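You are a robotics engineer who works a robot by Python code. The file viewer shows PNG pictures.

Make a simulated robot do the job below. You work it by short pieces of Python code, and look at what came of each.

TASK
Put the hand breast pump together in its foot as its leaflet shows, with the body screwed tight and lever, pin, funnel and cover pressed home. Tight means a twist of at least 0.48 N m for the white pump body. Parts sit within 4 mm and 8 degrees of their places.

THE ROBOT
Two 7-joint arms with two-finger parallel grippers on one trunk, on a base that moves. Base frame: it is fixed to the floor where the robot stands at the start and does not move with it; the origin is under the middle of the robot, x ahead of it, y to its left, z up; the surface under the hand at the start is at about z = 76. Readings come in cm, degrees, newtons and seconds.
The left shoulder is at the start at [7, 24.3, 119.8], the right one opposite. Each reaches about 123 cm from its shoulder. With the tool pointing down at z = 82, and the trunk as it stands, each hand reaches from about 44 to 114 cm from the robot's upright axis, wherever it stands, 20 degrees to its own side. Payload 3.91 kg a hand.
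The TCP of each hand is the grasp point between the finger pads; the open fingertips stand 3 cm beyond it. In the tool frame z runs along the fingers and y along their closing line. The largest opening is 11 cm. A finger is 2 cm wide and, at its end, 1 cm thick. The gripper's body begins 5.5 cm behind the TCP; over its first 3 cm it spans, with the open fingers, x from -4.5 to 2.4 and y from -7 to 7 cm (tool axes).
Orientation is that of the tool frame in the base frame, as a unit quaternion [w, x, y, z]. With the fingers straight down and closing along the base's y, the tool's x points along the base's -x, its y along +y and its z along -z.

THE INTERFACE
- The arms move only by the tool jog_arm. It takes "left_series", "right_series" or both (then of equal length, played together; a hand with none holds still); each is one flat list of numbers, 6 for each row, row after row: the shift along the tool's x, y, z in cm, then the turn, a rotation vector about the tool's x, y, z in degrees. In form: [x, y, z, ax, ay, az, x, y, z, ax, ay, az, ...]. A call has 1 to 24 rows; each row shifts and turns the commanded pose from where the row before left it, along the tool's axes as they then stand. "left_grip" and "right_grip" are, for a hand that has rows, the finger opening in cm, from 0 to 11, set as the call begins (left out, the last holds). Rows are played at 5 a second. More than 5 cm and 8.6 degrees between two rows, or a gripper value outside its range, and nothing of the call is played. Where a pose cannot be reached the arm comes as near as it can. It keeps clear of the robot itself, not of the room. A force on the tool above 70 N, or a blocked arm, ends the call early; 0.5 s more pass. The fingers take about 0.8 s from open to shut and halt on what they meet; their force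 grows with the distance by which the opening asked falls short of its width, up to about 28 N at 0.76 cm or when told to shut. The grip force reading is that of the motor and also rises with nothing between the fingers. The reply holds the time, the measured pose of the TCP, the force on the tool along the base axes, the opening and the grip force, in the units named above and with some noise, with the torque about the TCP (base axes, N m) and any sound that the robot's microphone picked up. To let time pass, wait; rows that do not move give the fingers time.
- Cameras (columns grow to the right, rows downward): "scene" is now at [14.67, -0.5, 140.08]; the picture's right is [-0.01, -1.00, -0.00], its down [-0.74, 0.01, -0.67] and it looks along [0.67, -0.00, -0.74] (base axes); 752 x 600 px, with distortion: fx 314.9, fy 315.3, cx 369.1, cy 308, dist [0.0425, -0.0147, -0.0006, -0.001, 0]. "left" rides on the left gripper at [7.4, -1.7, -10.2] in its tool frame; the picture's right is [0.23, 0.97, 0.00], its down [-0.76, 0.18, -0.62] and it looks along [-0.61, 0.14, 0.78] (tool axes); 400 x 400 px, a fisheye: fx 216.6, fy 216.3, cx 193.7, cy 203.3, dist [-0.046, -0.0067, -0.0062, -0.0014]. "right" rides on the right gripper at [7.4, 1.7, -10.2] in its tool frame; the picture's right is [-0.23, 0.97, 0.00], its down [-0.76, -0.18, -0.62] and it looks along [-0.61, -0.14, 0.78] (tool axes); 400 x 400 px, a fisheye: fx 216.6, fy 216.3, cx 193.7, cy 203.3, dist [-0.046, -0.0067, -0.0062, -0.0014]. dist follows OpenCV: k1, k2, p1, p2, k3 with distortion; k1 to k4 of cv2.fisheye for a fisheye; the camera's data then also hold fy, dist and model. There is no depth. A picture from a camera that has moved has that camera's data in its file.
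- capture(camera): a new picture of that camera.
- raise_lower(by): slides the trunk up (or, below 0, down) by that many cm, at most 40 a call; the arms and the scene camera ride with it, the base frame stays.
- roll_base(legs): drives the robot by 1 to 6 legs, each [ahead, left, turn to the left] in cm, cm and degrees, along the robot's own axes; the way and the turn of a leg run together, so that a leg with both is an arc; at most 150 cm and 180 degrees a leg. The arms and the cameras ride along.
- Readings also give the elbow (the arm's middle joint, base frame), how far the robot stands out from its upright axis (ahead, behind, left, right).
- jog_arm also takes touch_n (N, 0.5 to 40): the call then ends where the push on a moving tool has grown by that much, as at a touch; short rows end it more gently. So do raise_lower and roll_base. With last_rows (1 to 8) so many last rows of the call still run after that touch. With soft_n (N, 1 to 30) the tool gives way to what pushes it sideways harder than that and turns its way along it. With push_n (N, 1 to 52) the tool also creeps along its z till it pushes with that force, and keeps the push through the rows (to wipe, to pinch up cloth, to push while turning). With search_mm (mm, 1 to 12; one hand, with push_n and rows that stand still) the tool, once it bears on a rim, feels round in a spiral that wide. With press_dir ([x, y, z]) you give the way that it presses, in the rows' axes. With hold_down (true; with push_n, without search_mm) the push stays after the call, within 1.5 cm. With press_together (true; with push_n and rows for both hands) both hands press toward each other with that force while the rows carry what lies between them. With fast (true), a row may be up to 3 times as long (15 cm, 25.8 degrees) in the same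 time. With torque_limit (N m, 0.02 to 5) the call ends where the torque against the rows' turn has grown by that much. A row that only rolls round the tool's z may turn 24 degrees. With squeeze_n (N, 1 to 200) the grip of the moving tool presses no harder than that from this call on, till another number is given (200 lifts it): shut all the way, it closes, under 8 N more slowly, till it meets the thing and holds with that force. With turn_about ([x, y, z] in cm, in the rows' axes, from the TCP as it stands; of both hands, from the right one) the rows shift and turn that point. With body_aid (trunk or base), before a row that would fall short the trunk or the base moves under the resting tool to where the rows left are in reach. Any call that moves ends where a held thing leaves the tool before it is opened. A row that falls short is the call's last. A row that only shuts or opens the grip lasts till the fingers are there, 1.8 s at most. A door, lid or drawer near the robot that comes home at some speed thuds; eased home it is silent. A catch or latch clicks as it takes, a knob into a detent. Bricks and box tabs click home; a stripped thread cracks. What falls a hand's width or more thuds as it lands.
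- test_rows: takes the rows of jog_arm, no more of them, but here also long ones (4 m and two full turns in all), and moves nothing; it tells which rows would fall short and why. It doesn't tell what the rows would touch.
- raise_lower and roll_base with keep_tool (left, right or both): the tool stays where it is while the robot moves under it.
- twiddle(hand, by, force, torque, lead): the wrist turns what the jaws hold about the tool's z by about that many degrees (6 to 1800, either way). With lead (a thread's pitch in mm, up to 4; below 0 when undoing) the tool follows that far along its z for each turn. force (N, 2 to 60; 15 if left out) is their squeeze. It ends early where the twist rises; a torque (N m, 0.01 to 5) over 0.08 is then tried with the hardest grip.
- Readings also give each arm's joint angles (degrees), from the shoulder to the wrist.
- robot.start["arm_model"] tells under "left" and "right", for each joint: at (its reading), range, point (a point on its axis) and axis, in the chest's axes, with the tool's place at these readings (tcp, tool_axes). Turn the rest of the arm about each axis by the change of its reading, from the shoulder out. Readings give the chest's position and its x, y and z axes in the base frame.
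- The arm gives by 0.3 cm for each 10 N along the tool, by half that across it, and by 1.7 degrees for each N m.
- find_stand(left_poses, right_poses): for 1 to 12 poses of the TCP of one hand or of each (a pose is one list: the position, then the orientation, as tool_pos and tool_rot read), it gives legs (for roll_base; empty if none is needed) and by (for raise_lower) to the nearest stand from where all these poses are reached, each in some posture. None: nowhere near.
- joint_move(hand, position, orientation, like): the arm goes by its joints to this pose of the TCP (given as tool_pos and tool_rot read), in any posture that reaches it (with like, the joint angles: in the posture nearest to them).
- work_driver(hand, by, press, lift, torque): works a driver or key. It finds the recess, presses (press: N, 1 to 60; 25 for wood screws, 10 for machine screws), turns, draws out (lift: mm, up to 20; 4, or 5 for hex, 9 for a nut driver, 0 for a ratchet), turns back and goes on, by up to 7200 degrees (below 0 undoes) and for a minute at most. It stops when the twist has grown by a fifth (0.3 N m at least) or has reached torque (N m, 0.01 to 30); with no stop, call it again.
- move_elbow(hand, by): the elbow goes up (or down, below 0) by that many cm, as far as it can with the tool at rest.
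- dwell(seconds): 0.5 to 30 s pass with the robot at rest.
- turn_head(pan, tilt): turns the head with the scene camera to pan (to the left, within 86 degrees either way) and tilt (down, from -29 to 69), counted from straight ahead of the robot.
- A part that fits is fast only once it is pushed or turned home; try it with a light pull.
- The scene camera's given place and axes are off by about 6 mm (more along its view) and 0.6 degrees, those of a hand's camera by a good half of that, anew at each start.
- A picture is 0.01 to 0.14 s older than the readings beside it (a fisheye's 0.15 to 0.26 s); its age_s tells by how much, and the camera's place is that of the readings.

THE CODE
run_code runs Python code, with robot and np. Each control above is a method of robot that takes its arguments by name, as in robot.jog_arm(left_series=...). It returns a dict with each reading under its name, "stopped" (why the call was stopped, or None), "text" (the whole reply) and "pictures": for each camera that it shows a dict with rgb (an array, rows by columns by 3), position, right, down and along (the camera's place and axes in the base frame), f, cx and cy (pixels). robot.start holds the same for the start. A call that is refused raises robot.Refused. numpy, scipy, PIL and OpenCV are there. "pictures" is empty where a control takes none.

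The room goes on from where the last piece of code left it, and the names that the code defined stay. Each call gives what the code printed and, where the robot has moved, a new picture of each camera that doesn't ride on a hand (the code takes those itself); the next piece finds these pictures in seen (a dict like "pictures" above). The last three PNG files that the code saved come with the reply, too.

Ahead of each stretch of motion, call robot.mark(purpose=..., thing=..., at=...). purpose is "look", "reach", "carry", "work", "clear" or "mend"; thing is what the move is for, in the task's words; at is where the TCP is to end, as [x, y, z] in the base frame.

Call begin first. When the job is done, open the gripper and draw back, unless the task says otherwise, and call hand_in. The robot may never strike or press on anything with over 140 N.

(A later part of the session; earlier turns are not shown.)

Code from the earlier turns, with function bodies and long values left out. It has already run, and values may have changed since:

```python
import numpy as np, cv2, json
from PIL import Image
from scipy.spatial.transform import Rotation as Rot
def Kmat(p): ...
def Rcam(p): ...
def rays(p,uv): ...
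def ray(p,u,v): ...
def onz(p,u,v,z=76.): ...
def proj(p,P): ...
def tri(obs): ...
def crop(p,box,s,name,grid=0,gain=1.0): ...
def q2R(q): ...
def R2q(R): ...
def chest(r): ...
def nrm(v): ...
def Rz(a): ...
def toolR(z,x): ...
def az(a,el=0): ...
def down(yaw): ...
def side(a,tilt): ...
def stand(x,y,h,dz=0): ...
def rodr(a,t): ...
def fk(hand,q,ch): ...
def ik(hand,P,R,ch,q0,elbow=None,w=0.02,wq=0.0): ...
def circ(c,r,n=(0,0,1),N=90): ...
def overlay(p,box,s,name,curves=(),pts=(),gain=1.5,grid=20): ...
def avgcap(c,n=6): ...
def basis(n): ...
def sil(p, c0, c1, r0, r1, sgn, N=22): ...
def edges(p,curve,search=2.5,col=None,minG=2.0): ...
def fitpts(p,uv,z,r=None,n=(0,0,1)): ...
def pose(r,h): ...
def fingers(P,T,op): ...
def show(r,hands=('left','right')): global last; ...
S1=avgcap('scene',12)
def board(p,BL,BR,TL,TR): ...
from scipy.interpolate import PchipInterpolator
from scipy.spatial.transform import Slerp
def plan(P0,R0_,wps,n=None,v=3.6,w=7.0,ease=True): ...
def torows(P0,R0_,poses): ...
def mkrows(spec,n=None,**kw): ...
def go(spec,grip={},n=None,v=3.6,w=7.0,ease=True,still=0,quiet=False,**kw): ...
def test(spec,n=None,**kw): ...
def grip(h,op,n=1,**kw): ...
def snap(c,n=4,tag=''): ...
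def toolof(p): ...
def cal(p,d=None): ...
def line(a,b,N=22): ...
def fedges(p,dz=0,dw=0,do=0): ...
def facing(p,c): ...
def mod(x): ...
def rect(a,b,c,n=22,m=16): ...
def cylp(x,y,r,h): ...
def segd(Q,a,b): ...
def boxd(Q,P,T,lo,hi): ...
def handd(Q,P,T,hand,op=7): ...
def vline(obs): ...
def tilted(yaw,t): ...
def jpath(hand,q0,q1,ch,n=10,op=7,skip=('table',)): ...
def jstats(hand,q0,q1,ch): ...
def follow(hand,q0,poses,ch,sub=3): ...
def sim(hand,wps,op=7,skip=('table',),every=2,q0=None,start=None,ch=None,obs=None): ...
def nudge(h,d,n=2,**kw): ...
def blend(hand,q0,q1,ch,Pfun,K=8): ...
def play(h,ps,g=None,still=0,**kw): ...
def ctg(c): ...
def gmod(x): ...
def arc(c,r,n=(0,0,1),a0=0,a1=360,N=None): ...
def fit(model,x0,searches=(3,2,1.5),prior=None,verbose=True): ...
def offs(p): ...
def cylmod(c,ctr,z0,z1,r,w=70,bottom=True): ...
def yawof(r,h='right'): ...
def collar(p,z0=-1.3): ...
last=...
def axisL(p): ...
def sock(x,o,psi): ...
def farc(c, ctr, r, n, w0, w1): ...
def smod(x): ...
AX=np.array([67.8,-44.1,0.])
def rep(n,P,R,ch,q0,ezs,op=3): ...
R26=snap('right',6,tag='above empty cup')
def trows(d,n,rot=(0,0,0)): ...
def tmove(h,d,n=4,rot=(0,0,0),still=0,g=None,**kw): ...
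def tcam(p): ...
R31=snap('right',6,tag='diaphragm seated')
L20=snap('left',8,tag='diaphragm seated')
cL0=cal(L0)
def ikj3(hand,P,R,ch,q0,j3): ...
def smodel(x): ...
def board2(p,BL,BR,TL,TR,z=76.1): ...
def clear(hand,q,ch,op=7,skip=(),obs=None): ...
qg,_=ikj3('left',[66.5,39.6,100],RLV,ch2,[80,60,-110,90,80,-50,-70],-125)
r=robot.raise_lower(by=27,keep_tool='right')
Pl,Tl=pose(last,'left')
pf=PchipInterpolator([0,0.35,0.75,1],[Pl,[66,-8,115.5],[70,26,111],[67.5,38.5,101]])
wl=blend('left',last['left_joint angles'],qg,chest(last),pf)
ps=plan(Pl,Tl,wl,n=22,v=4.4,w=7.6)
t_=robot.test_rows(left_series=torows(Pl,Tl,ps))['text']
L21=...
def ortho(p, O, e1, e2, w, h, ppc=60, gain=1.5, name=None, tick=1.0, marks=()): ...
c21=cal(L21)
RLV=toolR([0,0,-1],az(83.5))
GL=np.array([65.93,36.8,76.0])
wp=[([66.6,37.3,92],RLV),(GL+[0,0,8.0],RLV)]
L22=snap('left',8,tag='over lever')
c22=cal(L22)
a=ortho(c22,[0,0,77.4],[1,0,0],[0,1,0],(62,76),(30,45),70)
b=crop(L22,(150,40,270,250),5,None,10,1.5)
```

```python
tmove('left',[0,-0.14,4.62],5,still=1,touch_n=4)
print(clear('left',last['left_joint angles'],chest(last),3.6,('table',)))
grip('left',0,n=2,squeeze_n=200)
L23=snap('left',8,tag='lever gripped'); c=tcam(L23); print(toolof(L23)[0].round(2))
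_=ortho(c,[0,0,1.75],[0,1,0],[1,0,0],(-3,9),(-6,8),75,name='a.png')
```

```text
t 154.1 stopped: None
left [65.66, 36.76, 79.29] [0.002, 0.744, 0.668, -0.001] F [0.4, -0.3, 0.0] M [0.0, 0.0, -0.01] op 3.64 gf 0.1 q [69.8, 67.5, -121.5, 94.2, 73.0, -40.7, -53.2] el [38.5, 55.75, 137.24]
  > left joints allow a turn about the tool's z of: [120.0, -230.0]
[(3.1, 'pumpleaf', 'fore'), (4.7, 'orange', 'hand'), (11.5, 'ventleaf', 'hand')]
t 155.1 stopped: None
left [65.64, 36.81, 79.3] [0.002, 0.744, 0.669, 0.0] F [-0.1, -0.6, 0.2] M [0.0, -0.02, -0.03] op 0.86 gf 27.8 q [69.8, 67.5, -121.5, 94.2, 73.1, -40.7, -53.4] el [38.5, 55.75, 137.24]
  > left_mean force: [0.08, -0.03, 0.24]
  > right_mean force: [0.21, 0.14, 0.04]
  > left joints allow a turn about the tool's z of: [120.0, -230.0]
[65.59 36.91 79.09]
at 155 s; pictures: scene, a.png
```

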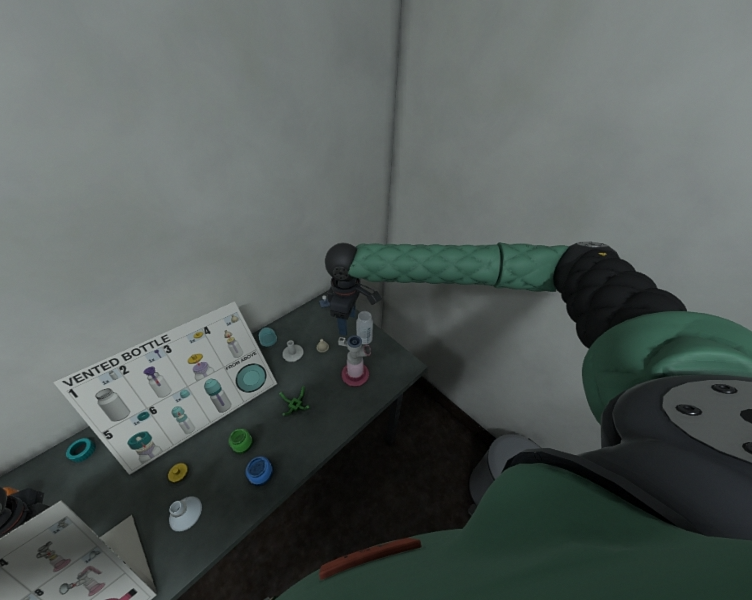

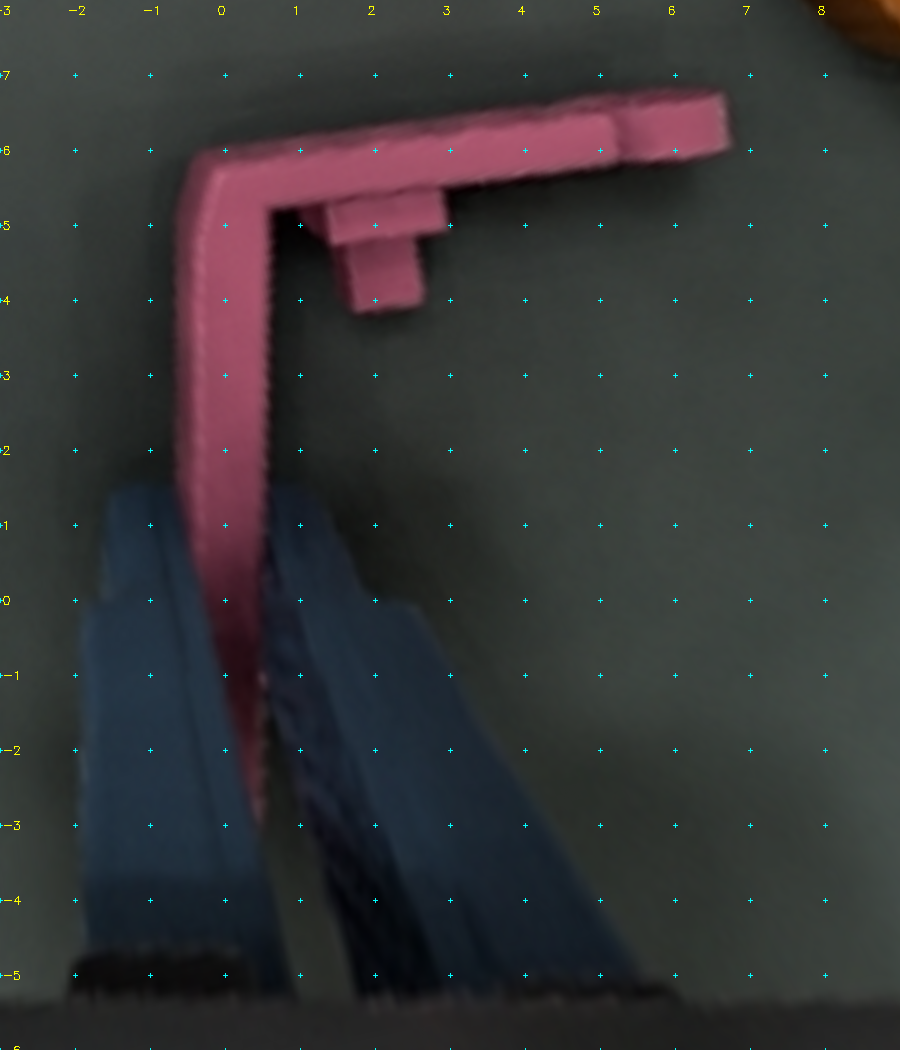

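```python
def bmod(c,ctr,psi,parts='outer'):
    s=az(psi); t=az(psi+90); ctr=np.array(ctr,float)
    L_=lambda a0,b0,a1,b1,dz0=0,dz1=0,N=22: line(ctr+a0*s+b0*t+[0,0,dz0],ctr+a1*s+b1*t+[0,0,dz1],N)
    return s,t,L_
BA,BB=0.9,0.79; HA,HB=0.55,0.42
def brk_top(c,x,inner=True):
    s,t,L_=bmod(c,x[:3],x[3]); A,B_=x[4],x[5]
    o=[(c,L_(-A,-B_*.7,-A,B_*.7)),(c,L_(-A*.7,-B_,A*.5,-B_)),(c,L_(-A*.7,B_,A*.5,B_))]
    return o
def brk_side(c,x):
    s,t,L_=bmod(c,x[:3],x[3]); A,B_=x[4],x[5]
    return [(c,L_(-A,-B_,-A,-B_,-0.25,-1.0)),(c,L_(-A*.7,B_,A*.7,B_)),(c,L_(A,B_,A,B_,-0.25,-0.9))]
c31=cal(R31); cl=cal(L20)
xk=fit(lambda x:brk_top(c31,x)+brk_top(cal(R26),x)+brk_side(cl,x),[70.55,-41.35,93.4,225,0.9,0.79],searches=(2.5,1.5,1.2))
print('radial',np.hypot(*(xk[:2]-AX[:2])).round(2),np.degrees(np.arctan2(*(AX[:2]-xk[:2])[::-1])).round(1))
a=overlay(c31,(170,120,240,180),12,None,[m[1] for m in brk_top(c31,xk)],gain=1.2,grid=10)
b=overlay(cl,(145,50,215,110),12,None,[m[1] for m in brk_side(cl,xk)],gain=1.3,grid=10)
Image.fromarray(np.hstack([a,b])).save('a.png')
PSI=225.0
def leverR(psi):
    k=np.radians(7.9); u=np.array([0,0,1.]); b_=az(psi); return np.stack([np.cos(k)*u+np.sin(k)*b_,-np.sin(k)*u+np.cos(k)*b_,np.cross(u,b_)],1)
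RLI=leverR(PSI); PEG=np.array([3.9,2.15,2.25]); fin=xk[:3]-RLI@PEG; print('final TCP',fin.round(1))
pre=fin+[0,0,2.5]-10*RLI[:,2]
Pl,Tl=pose(last,'left'); ch=chest(last)
qe,ep,er,pts=ik('left',pre+[0,0,17],RLI,ch,[88,11,-125,124,-19,-85,-62],142); print(qe.round(0),ep)
q1=sim('left',[([66.2,35,88],Tl),([68,32,103],Tl)],op=1,every=3)
pf=PchipInterpolator([0,0.25,0.65,1],[[68,32,103],[70,20,110],[67,-8,113],pre+[0,0,17]])
wl=blend('left',q1,qe,ch,pf); wl[-1]=(wl[-1][0],RLI)
q2=sim('left',wl,op=1,q0=q1,start=(np.array([68,32,103.]),Tl),every=3)
_=sim('left',[(fin+[0,0,1],RLI),(fin-[0,0,1],RLI)],op=1,q0=q2,start=(pre,RLI),ch=stand(2.94,-13.81,-5.9,10),every=2)
```

```text
fit [ 70.64 -41.27  93.38 223.03   0.78   0.62] rms 0.41 n [0, 22, 22, 22, 19, 22, 22, 22, 22]
radial 4.01 -135.2
final TCP [ 70.9 -37.8  89.8]
[  88.   16. -137.  118.  -39.  -78.  -58.] 3.4294448918673816e-07
   0 [66. 37. 81.] [  71.   67. -121.   95.   74.  -42.  -53.] err 0.0 el [ 39.  56. 137.] [(3.9, 'pumpleaf', 'fore'), (5.0, 'orange', 'hand')]
   3 [66. 35. 90.] [  77.   72. -120.  103.   74.  -51.  -53.] err 0.0 el [ 36.  59. 141.] [(3.3, 'pumpleaf', 'hand'), (9.9, 'orange', 'hand')]
   6 [67. 33. 99.] [  84.   76. -117.  109.   76.  -60.  -52.] err 0.0 el [ 34.  60. 143.] [(4.7, 'pumpleaf', 'hand'), (13.8, 'ventleaf', 'hand')]
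   8 [ 68.  32. 103.] [  87.   77. -115.  112.   78.  -64.  -53.] err 0.0 el [ 33.  60. 144.] [(7.9, 'pumpleaf', 'hand'), (15.0, 'ventleaf', 'hand')]
   0 [ 68.  31. 104.] [  87.   76. -115.  112.   76.  -65.  -53.] err 0.0 el [ 34.  60. 144.] [(8.3, 'pumpleaf', 'hand'), (15.1, 'ventleaf', 'hand')]
   3 [ 70.  25. 108.] [  90.   72. -115.  119.   63.  -73.  -54.] err 0.0 el [ 38.  58. 145.] [(10.3, 'pumpleaf', 'hand'), (15.1, 'ventleaf', 'hand')]
   6 [ 70.  18. 110.] [  92.   65. -117.  125.   49.  -78.  -55.] err 0.0 el [ 43.  55. 146.] [(11.2, 'pumpleaf', 'hand'), (16.0, 'ventleaf', 'hand')]
   9 [ 69.   9. 112.] [  91.   57. -119.  130.   34.  -82.  -55.] err 0.0 el [ 49.  50. 146.] [(13.7, 'pumpleaf', 'hand'), (18.4, 'ventleaf', 'hand')]
   12 [ 68.  -0. 113.] [  90.   47. -122.  133.   19.  -87.  -57.] err 0.0 el [ 55.  43. 145.] [(18.8, 'pumpleaf', 'hand'), (21.4, 'ventleaf', 'hand')]
   15 [ 67. -10. 113.] [  89.   37. -125.  132.    3.  -88.  -60.] err 0.0 el [ 60.  36. 144.] [(22.5, 'backwall', 'upper'), (23.3, 'ventleaf', 'hand')]
   18 [ 66. -18. 112.] [  88.   29. -129.  129.  -14.  -85.  -62.] err 0.0 el [ 63.  29. 143.] [(21.0, 'backwall', 'upper'), (24.6, 'ventleaf', 'hand')]
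   21 [ 64. -27. 110.] [  87.   21. -133.  122.  -31.  -79.  -62.] err 0.0 el [ 65.  22. 142.] [(19.6, 'pump', 'hand'), (20.7, 'backwall', 'upper')]
   23 [ 64. -31. 109.] [  86.   18. -135.  118.  -40.  -76.  -60.] err 0.0 el [ 66.  19. 141.] [(16.8, 'pump', 'hand'), (20.8, 'backwall', 'upper')]
   0 [ 65. -32.  92.] [  87.   17. -134.  116.  -39.  -74.  -59.] err 0.0 el [ 65.  17. 124.] [(6.2, 'pump', 'hand'), (7.5, 'spider', 'hand')]
   2 [ 70. -37.  91.] [  86.   13. -132.  107.  -37.  -70.  -56.] err 0.0 el [ 66.  13. 124.] [(1.1, 'pump', 'hand'), (6.5, 'spider', 'hand')]
   4 [ 71. -38.  89.] [  84.   12. -132.  104.  -39.  -69.  -55.] err 0.0 el [ 66.  13. 122.] [(3.2, 'pump', 'hand'), (3.9, 'spider', 'hand')]
at 155 s; pictures: a.png
```

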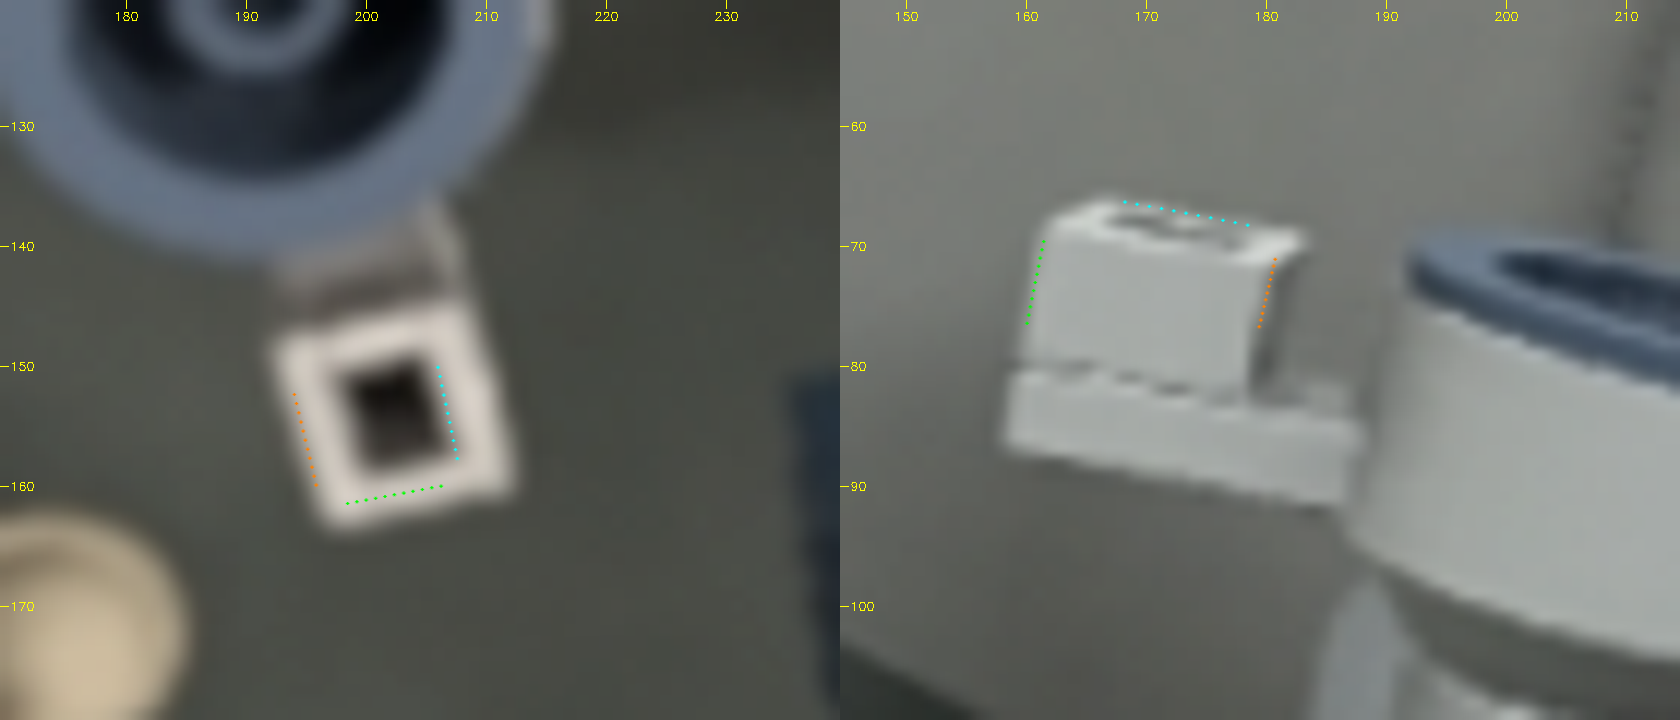

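```python
robot.mark(purpose='carry',thing='lever',at=[70.8,-37.8,88.8])
ps1=plan(Pl,Tl,[([65.8,35.8,83],Tl),([67,34,90],Tl),([68,32,103],Tl)],n=7,ease=False)
ps2=plan(np.array([68,32,103.]),Tl,wl,n=21,v=4.4,w=7.6,ease=False)
allp=ps1+ps2[:-1]+[(ps2[-1][0]*0.7+ps2[-2][0]*0.3,Slerp([0,1],Rot.from_matrix([ps2[-2][1],ps2[-1][1]]))(0.7).as_matrix()),ps2[-1]]
allp[0]=(Pl*0.5+allp[0][0]*0.5,Tl); allp[1]=(allp[0][0]*0.25+allp[1][0]*0.75,Tl)
r=play('left',allp[:7])
print(clear('left',last['left_joint angles'],chest(last),1,('table',)))
if not r['stopped']:
    r=play('left',allp[7:])
    print(clear('left',last['left_joint angles'],chest(last),1,('table',)))
```

```text
t 156.9 stopped: None
left [67.93, 31.9, 103.09] [0.002, 0.744, 0.669, 0.0] F [0.1, -0.6, -1.0] M [0.0, -0.04, 0.01] op 0.86 gf 28.2 q [86.5, 77.9, -114.3, 112.6, 77.6, -64.2, -52.5] el [31.92, 59.95, 144.67]
  > left joints allow a turn about the tool's z of: [120.0, -220.0]
[(8.0, 'pumpleaf', 'hand'), (15.9, 'ventleaf', 'hand'), (16.1, 'backwall', 'hand')]
t 162.4 stopped: None
left [63.72, -30.73, 109.11] [0.223, 0.635, -0.316, 0.669] F [-0.2, 0.0, -0.2] M [0.05, 0.02, 0.01] op 0.86 gf 28.0 q [77.9, 24.4, -125.5, 119.1, -43.7, -70.2, -68.6] el [62.72, 24.2, 134.8]
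  > left joints allow a turn about the tool's z of: [120.0, -360.0]
[(17.4, 'pump', 'hand'), (21.6, 'pumpleaf', 'fore'), (22.0, 'backwall', 'upper')]
at 162 s; pictures: scene
```

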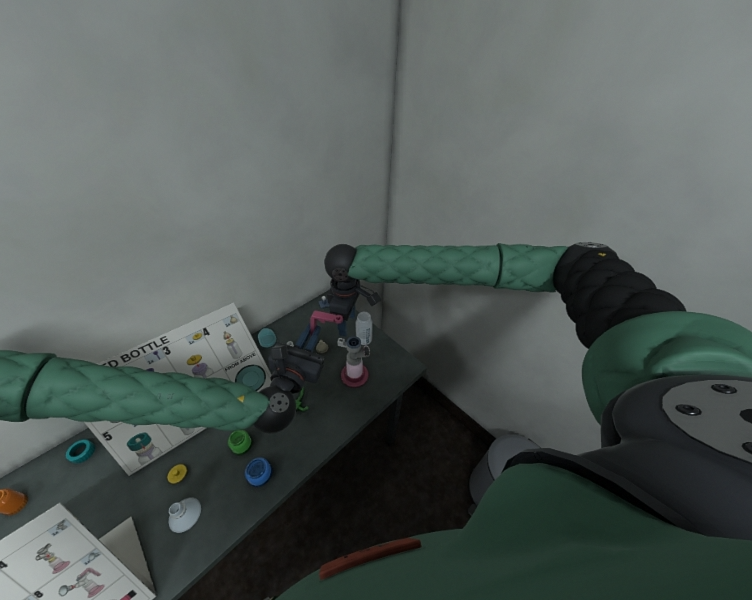

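```python
r=robot.raise_lower(by=-16.5,keep_tool='right'); show(r); print(r['chest position'])
print(clear('left',last['left_joint angles'],chest(last),1))
robot.dwell(seconds=0.5); 
L24=snap('left',8,tag='lever beside'); R32=snap('right',6,tag='lever beside')
Image.fromarray(np.hstack([crop(L24,(140,30,340,230),4,None,20,1.4),crop(R32,(150,60,350,260),4,None,20,1.4)])).save('a.png')
```

```text
t 165.3 stopped: None
left [63.53, -30.63, 92.77] [0.223, 0.634, -0.316, 0.669] F [0.2, 0.4, 0.2] M [0.02, -0.02, 0.01] op 0.86 gf 28.2 q [77.8, 24.6, -125.3, 119.0, -43.8, -70.0, -68.6] el [62.66, 24.3, 118.28]
right [69.1, -43.18, 103.61] [-0.001, -0.372, 0.928, 0.001] F [-0.5, 0.2, -0.8] M [-0.01, -0.03, -0.01] op 6.04 gf 0.1 q [67.4, 51.3, -71.0, 116.1, 77.6, -96.8, 12.2] el [37.05, -81.86, 117.83]
[3.88, -14.19, 130.82]
[(7.7, 'pumpleaf', 'fore'), (8.3, 'bluejar', 'hand'), (8.8, 'pump', 'hand')]
at 166 s; pictures: scene, a.png
```

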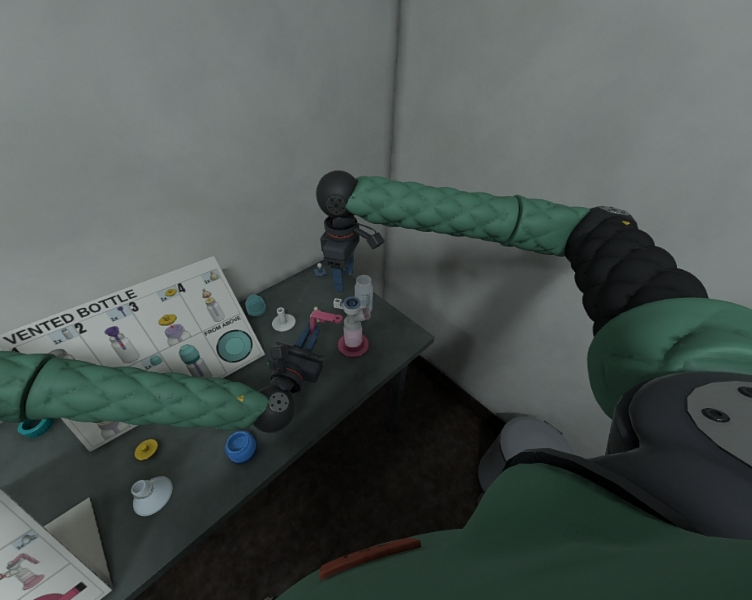

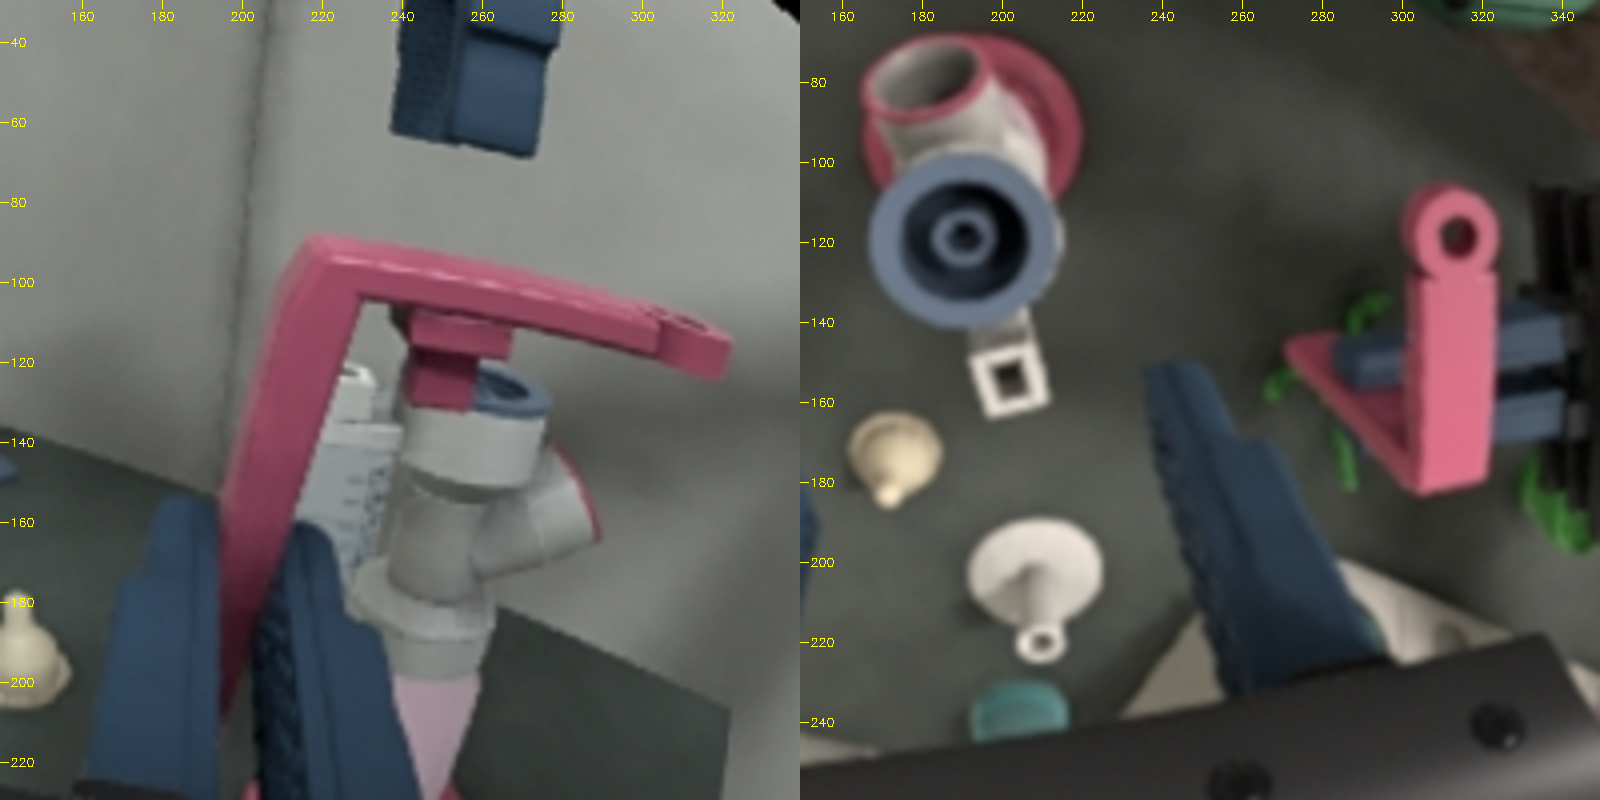

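```python
cl=cal(L24); cr=cal(R32); Pl,Tl=toolof(L24)
X,res=tri([(cl,310.3,109.7),(cr,314.2,118.6)]); print('ring hole top in left tool',(Tl.T@(X-Pl)).round(2),res)
# lever frame in the left tool: origin on the peg axis at the bar's top
def levframe(x):
    k=np.radians(x[3]); u=np.array([np.cos(k),-np.sin(k),0]); b_=np.array([np.sin(k),np.cos(k),0]); t=np.array([0,0,1.])
    Rr_=Rot.from_rotvec(np.radians(x[4])*u+np.radians(x[5])*b_).as_matrix()
    return np.array(x[:3]),np.stack([Rr_@b_,Rr_@t,Rr_@u],1)
def levlines(x,O,B,which):
    W,th,bw,bh,pw,pt,ph,rb,rr=x[6:15]; L_=lambda p,q,N=22: O+line(p,q,N)@B.T
    z1=-th-bh; z2=z1-ph
    d={'top_far':L_([-1.5,W/2,0],[2.7,W/2,0]),'top_near':L_([-1.5,-W/2,0],[2.7,-W/2,0]),'under_near':L_([1.1,-W/2,-th],[2.9,-W/2,-th]),
       'blk_r':L_([bw/2,-W/2,-th-0.1],[bw/2,-W/2,z1+0.1],8),'blk_bot':L_([-bw/2+0.1,-W/2,z1],[bw/2-0.1,-W/2,z1],12),
       'peg_r':L_([pw/2,-pt/2,z1-0.3],[pw/2,-pt/2,z2+0.1],10),'peg_lfar':L_([-pw/2,pt/2,z1-0.4],[-pw/2,pt/2,z2+0.15],10),'peg_bot':L_([-pw/2+0.1,-pt/2,z2],[pw/2-0.1,-pt/2,z2],10),
       'top_far_lo':L_([-1.0,W/2,-th],[2.7,W/2,-th])}
    d['hole']=arc(O+B@[rb,0,0],rr,B[:,2]); d['ring']=O+np.array([[rb+0.8*np.cos(a_),0.8*np.sin(a_),0] for a_ in np.radians(np.linspace(-100,-10,22))])@B.T
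    return [d[k] for k in which]
xl0=np.array([6.12,1.85,2.2,7.9,0,0, 1.45,0.65,1.55,0.55,0.95,0.7,0.95,3.89,0.38])
def world(x,Pl,Tl,d=np.zeros(3)):
    O,B=levframe(x); return Pl+d+Tl@O,Tl@B
O,B=world(xl0,Pl,Tl)
WL=['top_far','under_near','blk_r','blk_bot','peg_r','peg_lfar','peg_bot']; WR=['top_near','top_far_lo','hole']
c23=tcam(L23); O0,B0=levframe(xl0)
a=overlay(tcam(L24),(205,80,335,145),10,None,levlines(xl0,O0,B0,WL+['hole']),gain=1.5,grid=10)
b=overlay(cr,(290,95,340,190),7,None,levlines(xl0,O,B,WR+['top_far']),gain=1.3,grid=10)
Image.fromarray(np.hstack([a,b[:650]])).save('a.png')
```

```text
ring hole top in left tool [6.71 5.78 2.17] [[0.3, 0.1], [-0.1, 0.2]]
at 166 s; pictures: a.png
```

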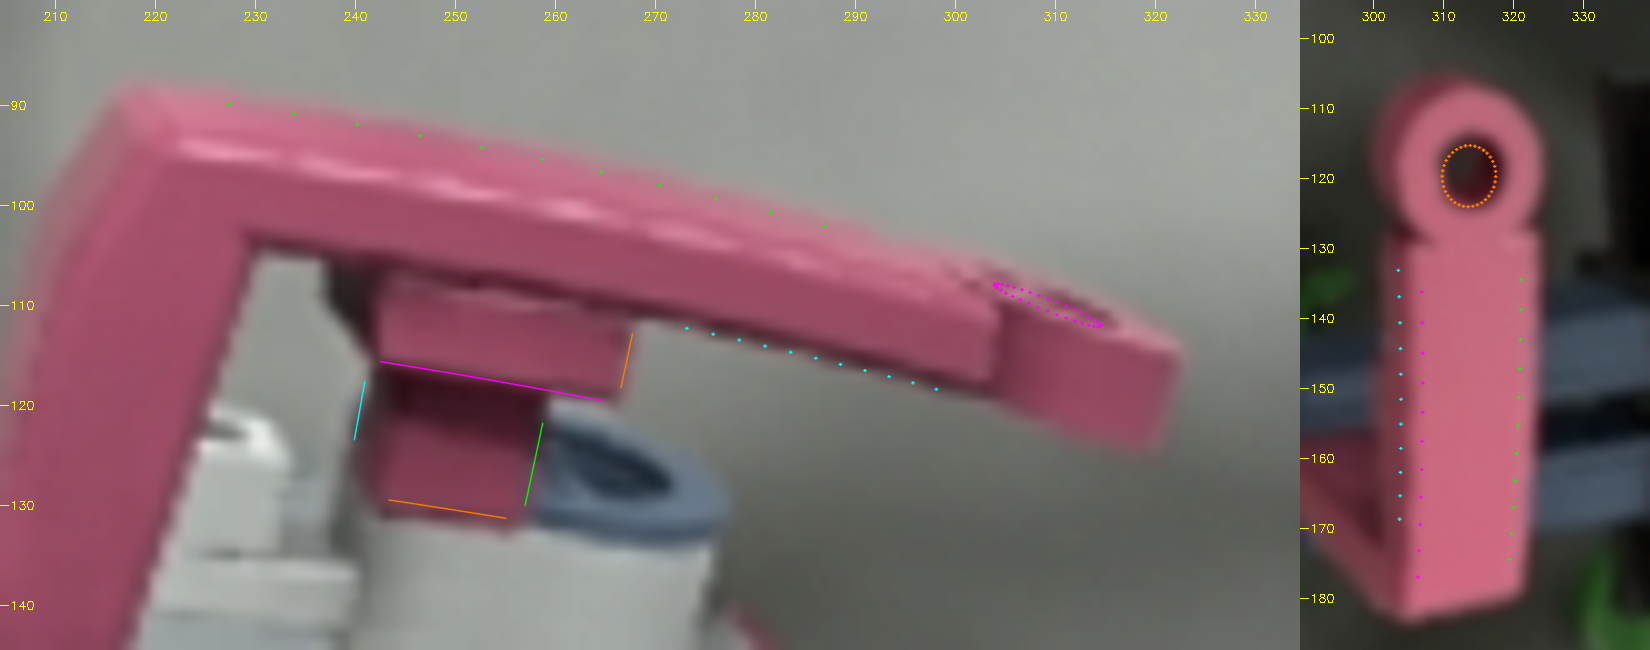

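```python
PEG=np.array([3.94,2.18,2.15]); SK=np.array([70.55,-41.27,93.42]); RLI=leverR(224.5)
fin=SK-RLI@PEG+offs(L24)*0.5; print(offs(L24).round(2),fin.round(2))
go({'left':[(fin+[0,0,2.3]-2.0*RLI[:,2],RLI),(fin+[0,0,0.85],RLI)]},v=2.2,still=5)
print(clear('left',last['left_joint angles'],chest(last),1))
L25=snap('left',8,tag='peg over socket'); R33=snap('right',8,tag='peg over socket')
Image.fromarray(np.hstack([crop(L25,(205,80,335,190),8,None,10,1.5),crop(R33,(160,90,250,200),8,None,10,1.3)])).save('a.png')
```

```text
[-0.34  0.07  0.26] [ 70.8  -37.81  89.95]
t 168.3 stopped: None
left [71.1, -37.83, 90.59] [0.23, 0.631, -0.316, 0.67] F [-0.5, -0.1, -0.1] M [0.0, 0.01, 0.02] op 0.86 gf 27.8 q [77.4, 18.0, -122.2, 106.1, -42.0, -63.5, -63.8] el [63.88, 18.12, 117.27]
  > left_mean force: [-0.18, 0.08, -0.02]
  > right_mean force: [0.04, -0.22, 0.27]
  > left joints allow a turn about the tool's z of: [130.0, -360.0]
[(1.1, 'pump', 'hand'), (6.2, 'spider', 'hand'), (9.2, 'pumpleaf', 'upper')]
at 168 s; pictures: scene, a.png
```

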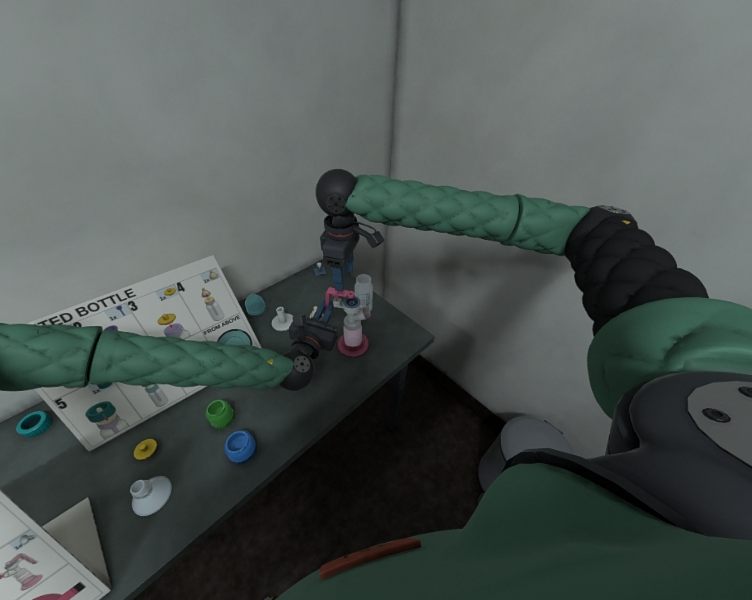

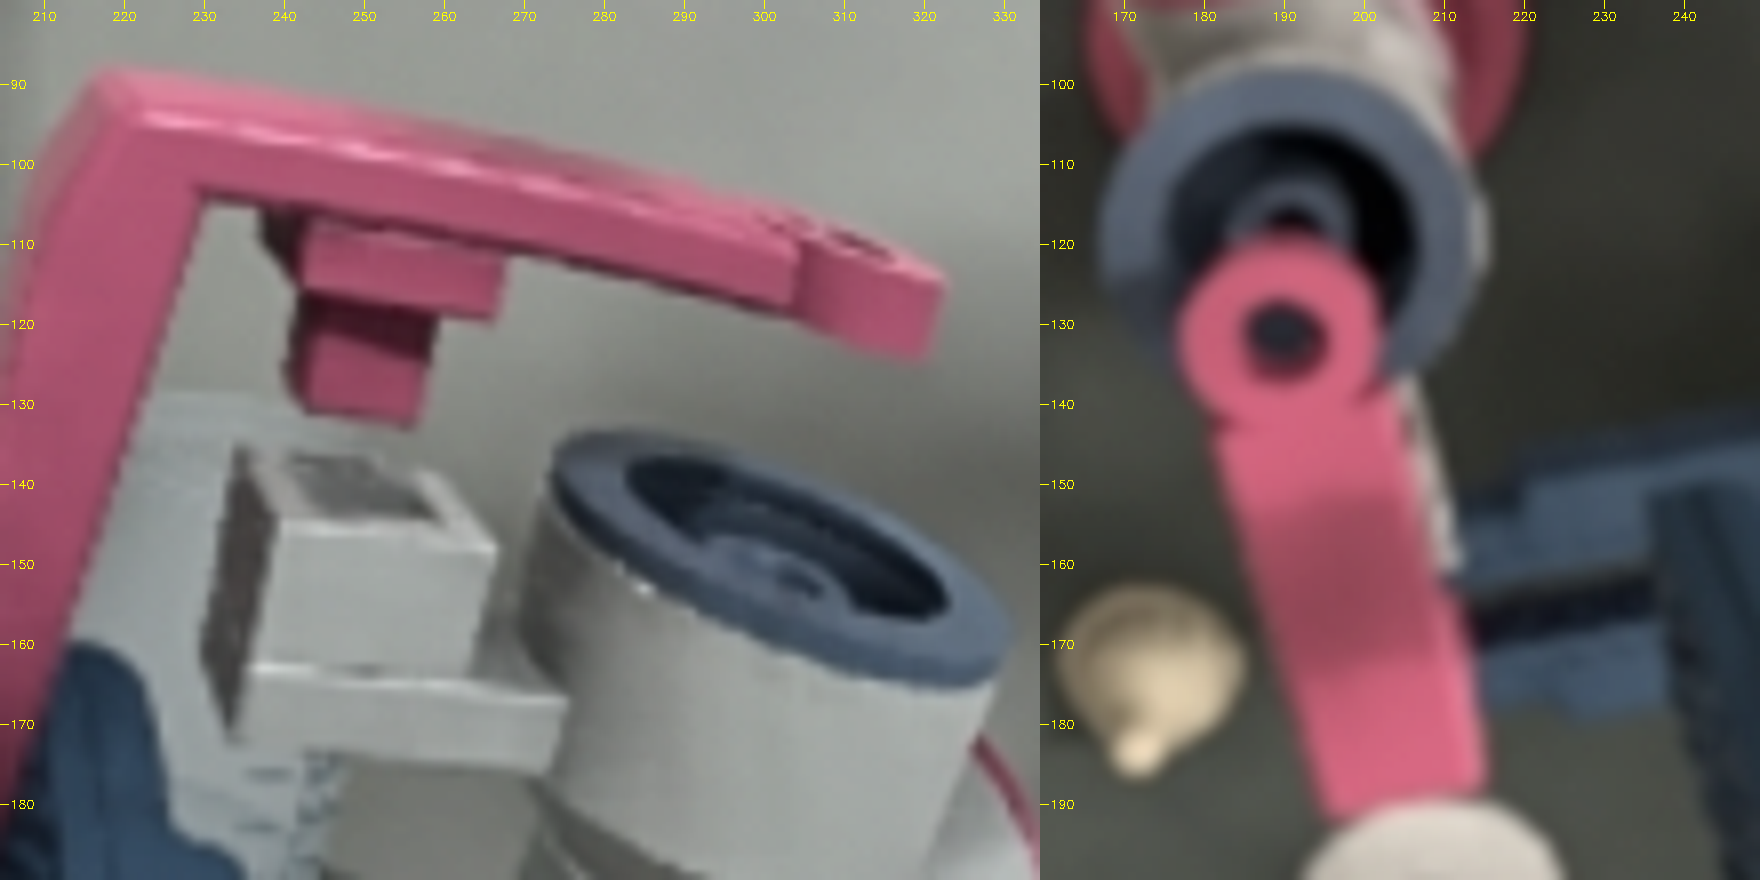

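```python
s_=az(224.5); t_=az(314.5); u_=np.array([0,0,1.])
cr=cal(R33); cr0=dict(cal(R32)); 
for k in ('position','right','down','along'): cr0[k]=cr[k]
cl=cal(L25)
print('right cam pose change',(cal(R33)['position']-cal(R32)['position']).round(2))
H1,r1=tri([(cl,310.3,109.7),(cr,190.1,132.3)]); print('ring hole',((H1-SK)@np.stack([s_,t_,u_],1)).round(2),r1)
H2,r2=tri([(cl,304.3,152.6),(cr,190.7,119.0)]); print('post hole',((H2-SK)@np.stack([s_,t_,u_],1)).round(2),r2)
H3,r3=tri([(cl,239,144.7),(cr,212.3,161)]); H4,r4=tri([(cl,266.3,148),(cr,208.3,144.7)]); print('bracket near corners',((np.array([H3,H4])-SK)@np.stack([s_,t_,u_],1)).round(2),r3,r4)
zb=(H3[2]+H4[2])/2
a=ortho(cr0,[SK[0],SK[1],zb],s_,t_,(-3,6.5),(-2,2),110,1.2,tick=0.5)
b=ortho(cr,[SK[0],SK[1],H1[2]],s_,t_,(-3,6.5),(-2,2),110,1.2,tick=0.5)
Image.fromarray(np.vstack([a,b])).save('a.png')
```

```text
right cam pose change [-0.01 -0.01 -0.02]
ring hole [3.85 0.16 3.05] [[0.1, 0.1], [-0.0, 0.1]]
post hole [4.19 0.04 0.  ] [[-0.6, -0.4], [0.2, -0.5]]
bracket near corners [[-0.74 -0.97  0.11]
 [ 1.06 -0.91  0.1 ]] [[0.4, 0.3], [-0.1, 0.3]] [[1.5, 1.2], [-0.3, 1.1]]
at 168 s; pictures: a.png
```

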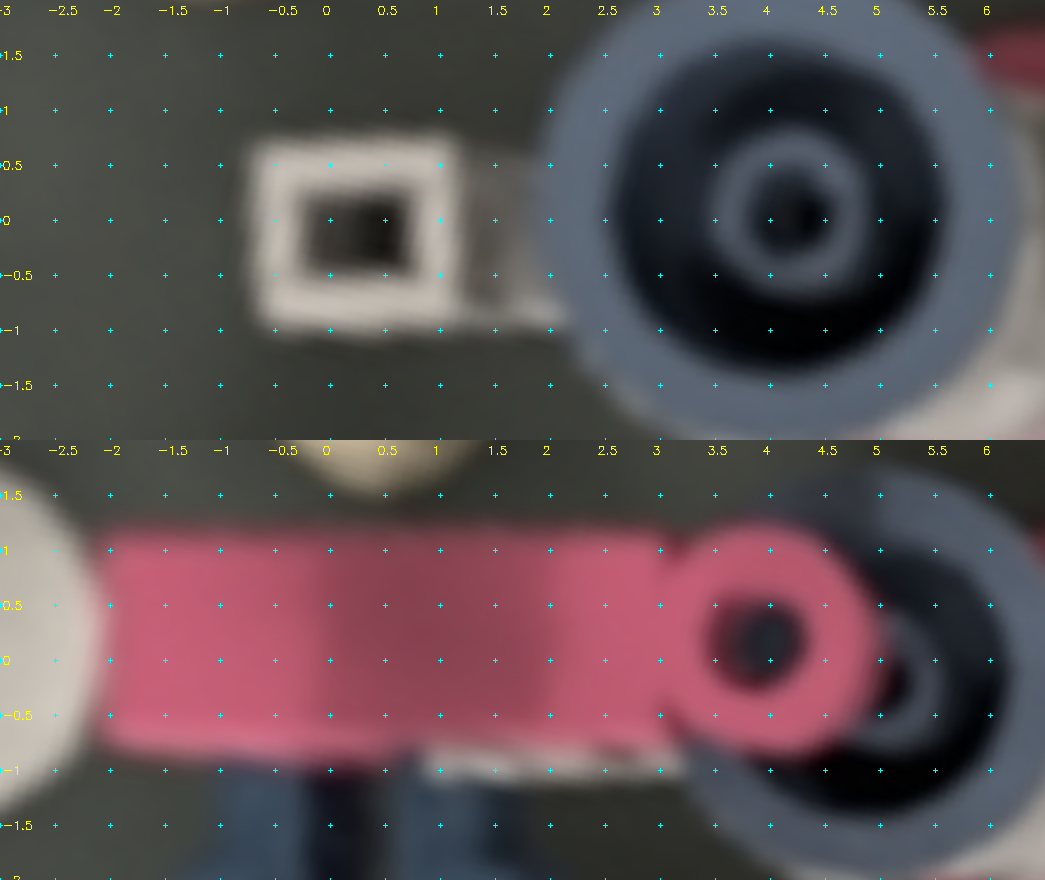

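```python
def onplane(c,u,v,O,n):
    d=ray(c,u,v); return c['position']+d*((np.array(O)-c['position'])@n)/(d@n)
STU=np.stack([s_,t_,u_],1)
def stu(c,u,v,t): return ((onplane(c,u,v,SK+t*t_,t_)-SK)@STU).round(2)
print('peg',stu(cl,242.3,131,-0.18),stu(cl,256,133,-0.18),'hole near',stu(cl,244.3,142.7,-0.53),stu(cl,260,145.3,-0.53),'block',stu(cl,239,144.7,-0.95),stu(cl,266.3,148,-0.95))
def moveabout(h,pt_tool,d,dR=np.eye(3),n=2,**kw):
    P,T=pose(last,h); X=P+T@pt_tool; T2=dR@T
    return go({h:[(X+np.array(d,float)-T2@pt_tool,T2)]},n=n,ease=False,**kw)
moveabout('left',PEG,0.25*s_-0.29*t_-0.3*u_,Rz(1.0),still=5)
L26=snap('left',8,tag='peg over socket 2'); R34=snap('right',8,tag='peg over socket 2')
cl=cal(L26); cr=cal(R34); cr=dict(cr)
for k in ('position','right','down','along'): cr[k]=cr0[k]
b=ortho(cr,[SK[0],SK[1],H1[2]-0.3],s_,t_,(-3,6.5),(-2,2),110,1.2,tick=0.5)
a=crop(L26,(220,100,290,160),15,None,5,1.5)
Image.fromarray(np.vstack([a[:,:1045],b])).save('a.png')
```

```text
peg [-0.52 -0.18  0.75] [ 0.35 -0.18  0.76] hole near [-0.36 -0.53  0.14] [ 0.65 -0.53  0.12] block [-0.76 -0.95  0.13] [ 0.93 -0.95  0.17]
t 169.8 stopped: None
left [70.57, -37.81, 90.29] [0.225, 0.634, -0.312, 0.67] F [0.1, 0.1, -0.4] M [-0.01, 0.02, 0.05] op 0.86 gf 27.6 q [76.9, 17.8, -122.1, 106.5, -41.4, -64.5, -64.7] el [64.08, 18.17, 116.78]
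  > left_mean force: [-0.06, 0.01, -0.41]
  > right_mean force: [0.05, -0.08, 0.09]
  > left joints allow a turn about the tool's z of: [130.0, -360.0]
at 170 s; pictures: scene, a.png
```

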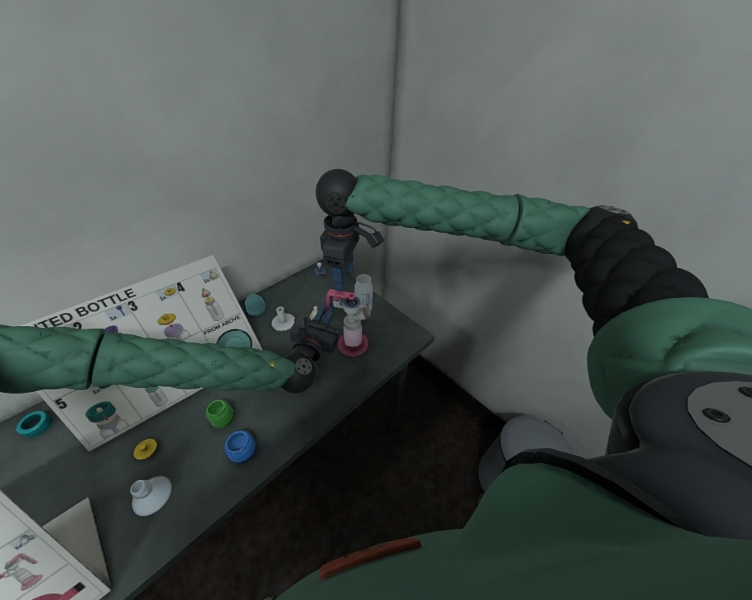

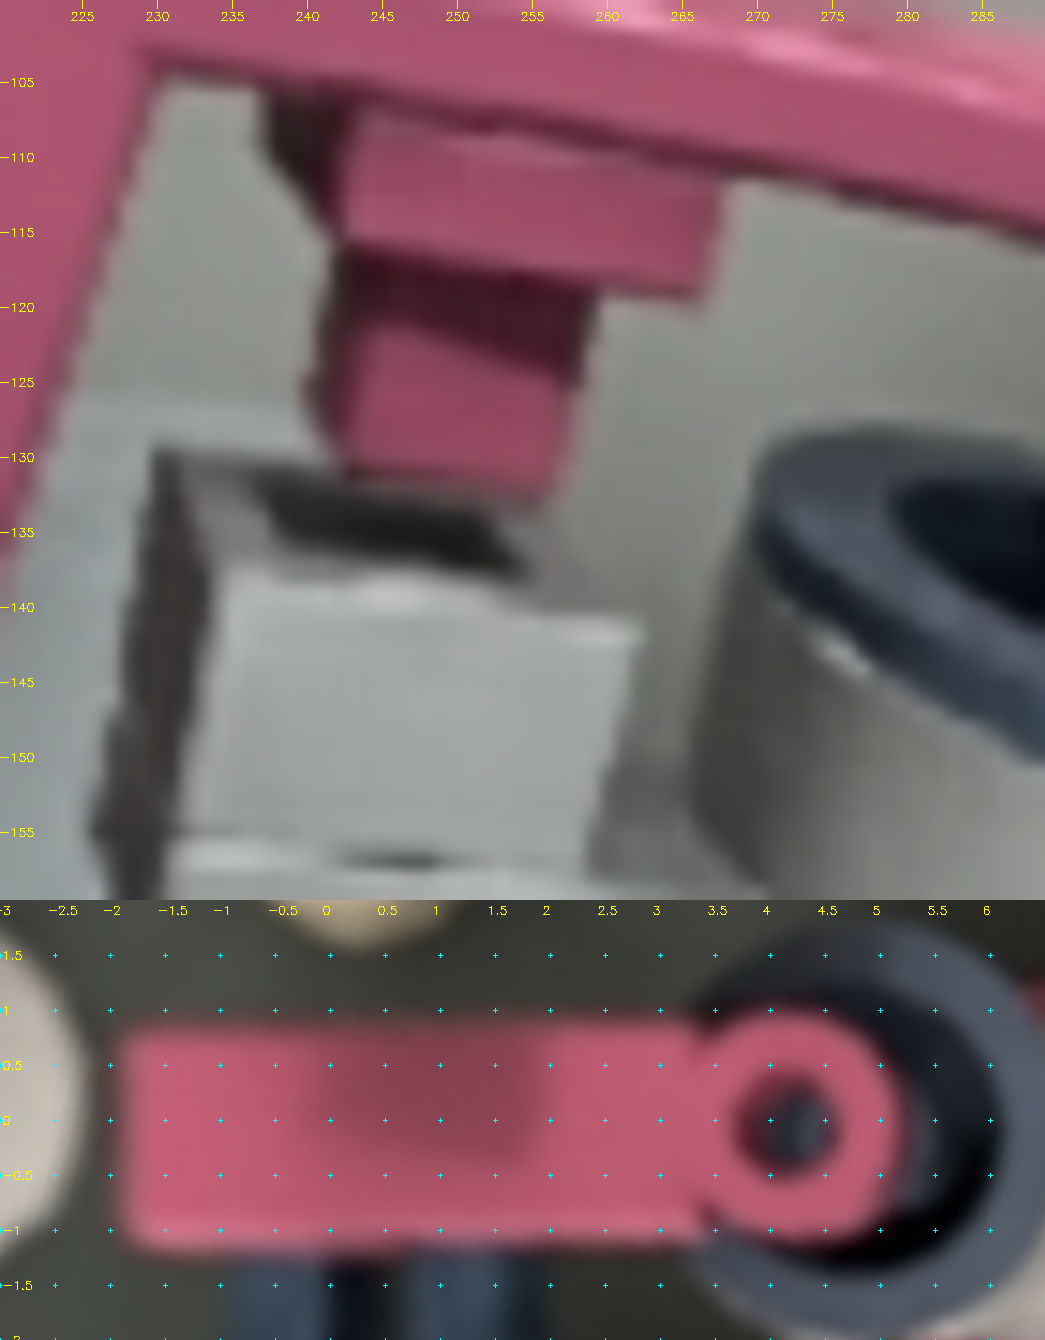

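```python
pg=(stu(cl,242.5,130.6,-0.47)+stu(cl,256.3,133.3,-0.47))/2; pg2=(stu(cl,243.2,122,-0.47)+stu(cl,258,125,-0.47))/2
bk=(stu(cl,234,138,-0.95)+stu(cl,262.2,141.5,-0.95))/2; bk2=(stu(cl,231.6,153,-0.95)+stu(cl,258.8,155,-0.95))/2; hl=(stu(cl,238.8,135.8,-0.53)+stu(cl,255.3,138.5,-0.53))/2
print(pg,pg2,bk,bk2,hl)
ds=float(np.clip((bk[0]+bk2[0]+hl[0])/3-(pg[0]+pg2[0])/2,-0.12,0.12))*0.7; print('ds',round(ds,3))
P,T=pose(last,'left')
robot.mark(purpose='work',thing='lever',at=[70.6,-37.8,89.0])
r=go({'left':[(P+ds*s_-0.08*u_,T),(P+ds*s_-1.5*u_,T)]},n=10,ease=False,touch_n=5)
L27=snap('left',6,tag='peg lowered')
_=crop(L27,(215,90,335,180),9,'a.png',10,1.5)
```

```text
[ 0.095 -0.47   0.37 ] [ 0.06  -0.47   0.925] [-0.01  -0.95   0.025] [ 0.005 -0.95  -0.925] [ 0.    -0.53   0.035]
ds -0.055
t 172.6 stopped: stopped in row 10 (left hand): the force on the tool changed by as much as was asked; the commanded pose now lies on the row's line, as far along as the tool got
left [70.6, -37.75, 88.99] [0.224, 0.634, -0.313, 0.671] F [0.8, -0.3, -0.1] M [0.07, -0.08, -0.01] op 0.86 gf 28.2 q [75.8, 17.7, -122.2, 105.3, -42.6, -64.3, -64.2] el [63.85, 17.74, 115.83]
  > left joints allow a turn about the tool's z of: [130.0, -360.0]
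  > heard: snap
  > stopped in row 10 (left hand): the force on the tool changed by as much as was asked; the commanded pose now lies on the row's line, as far along as the tool got
at 173 s; pictures: scene, a.png
```

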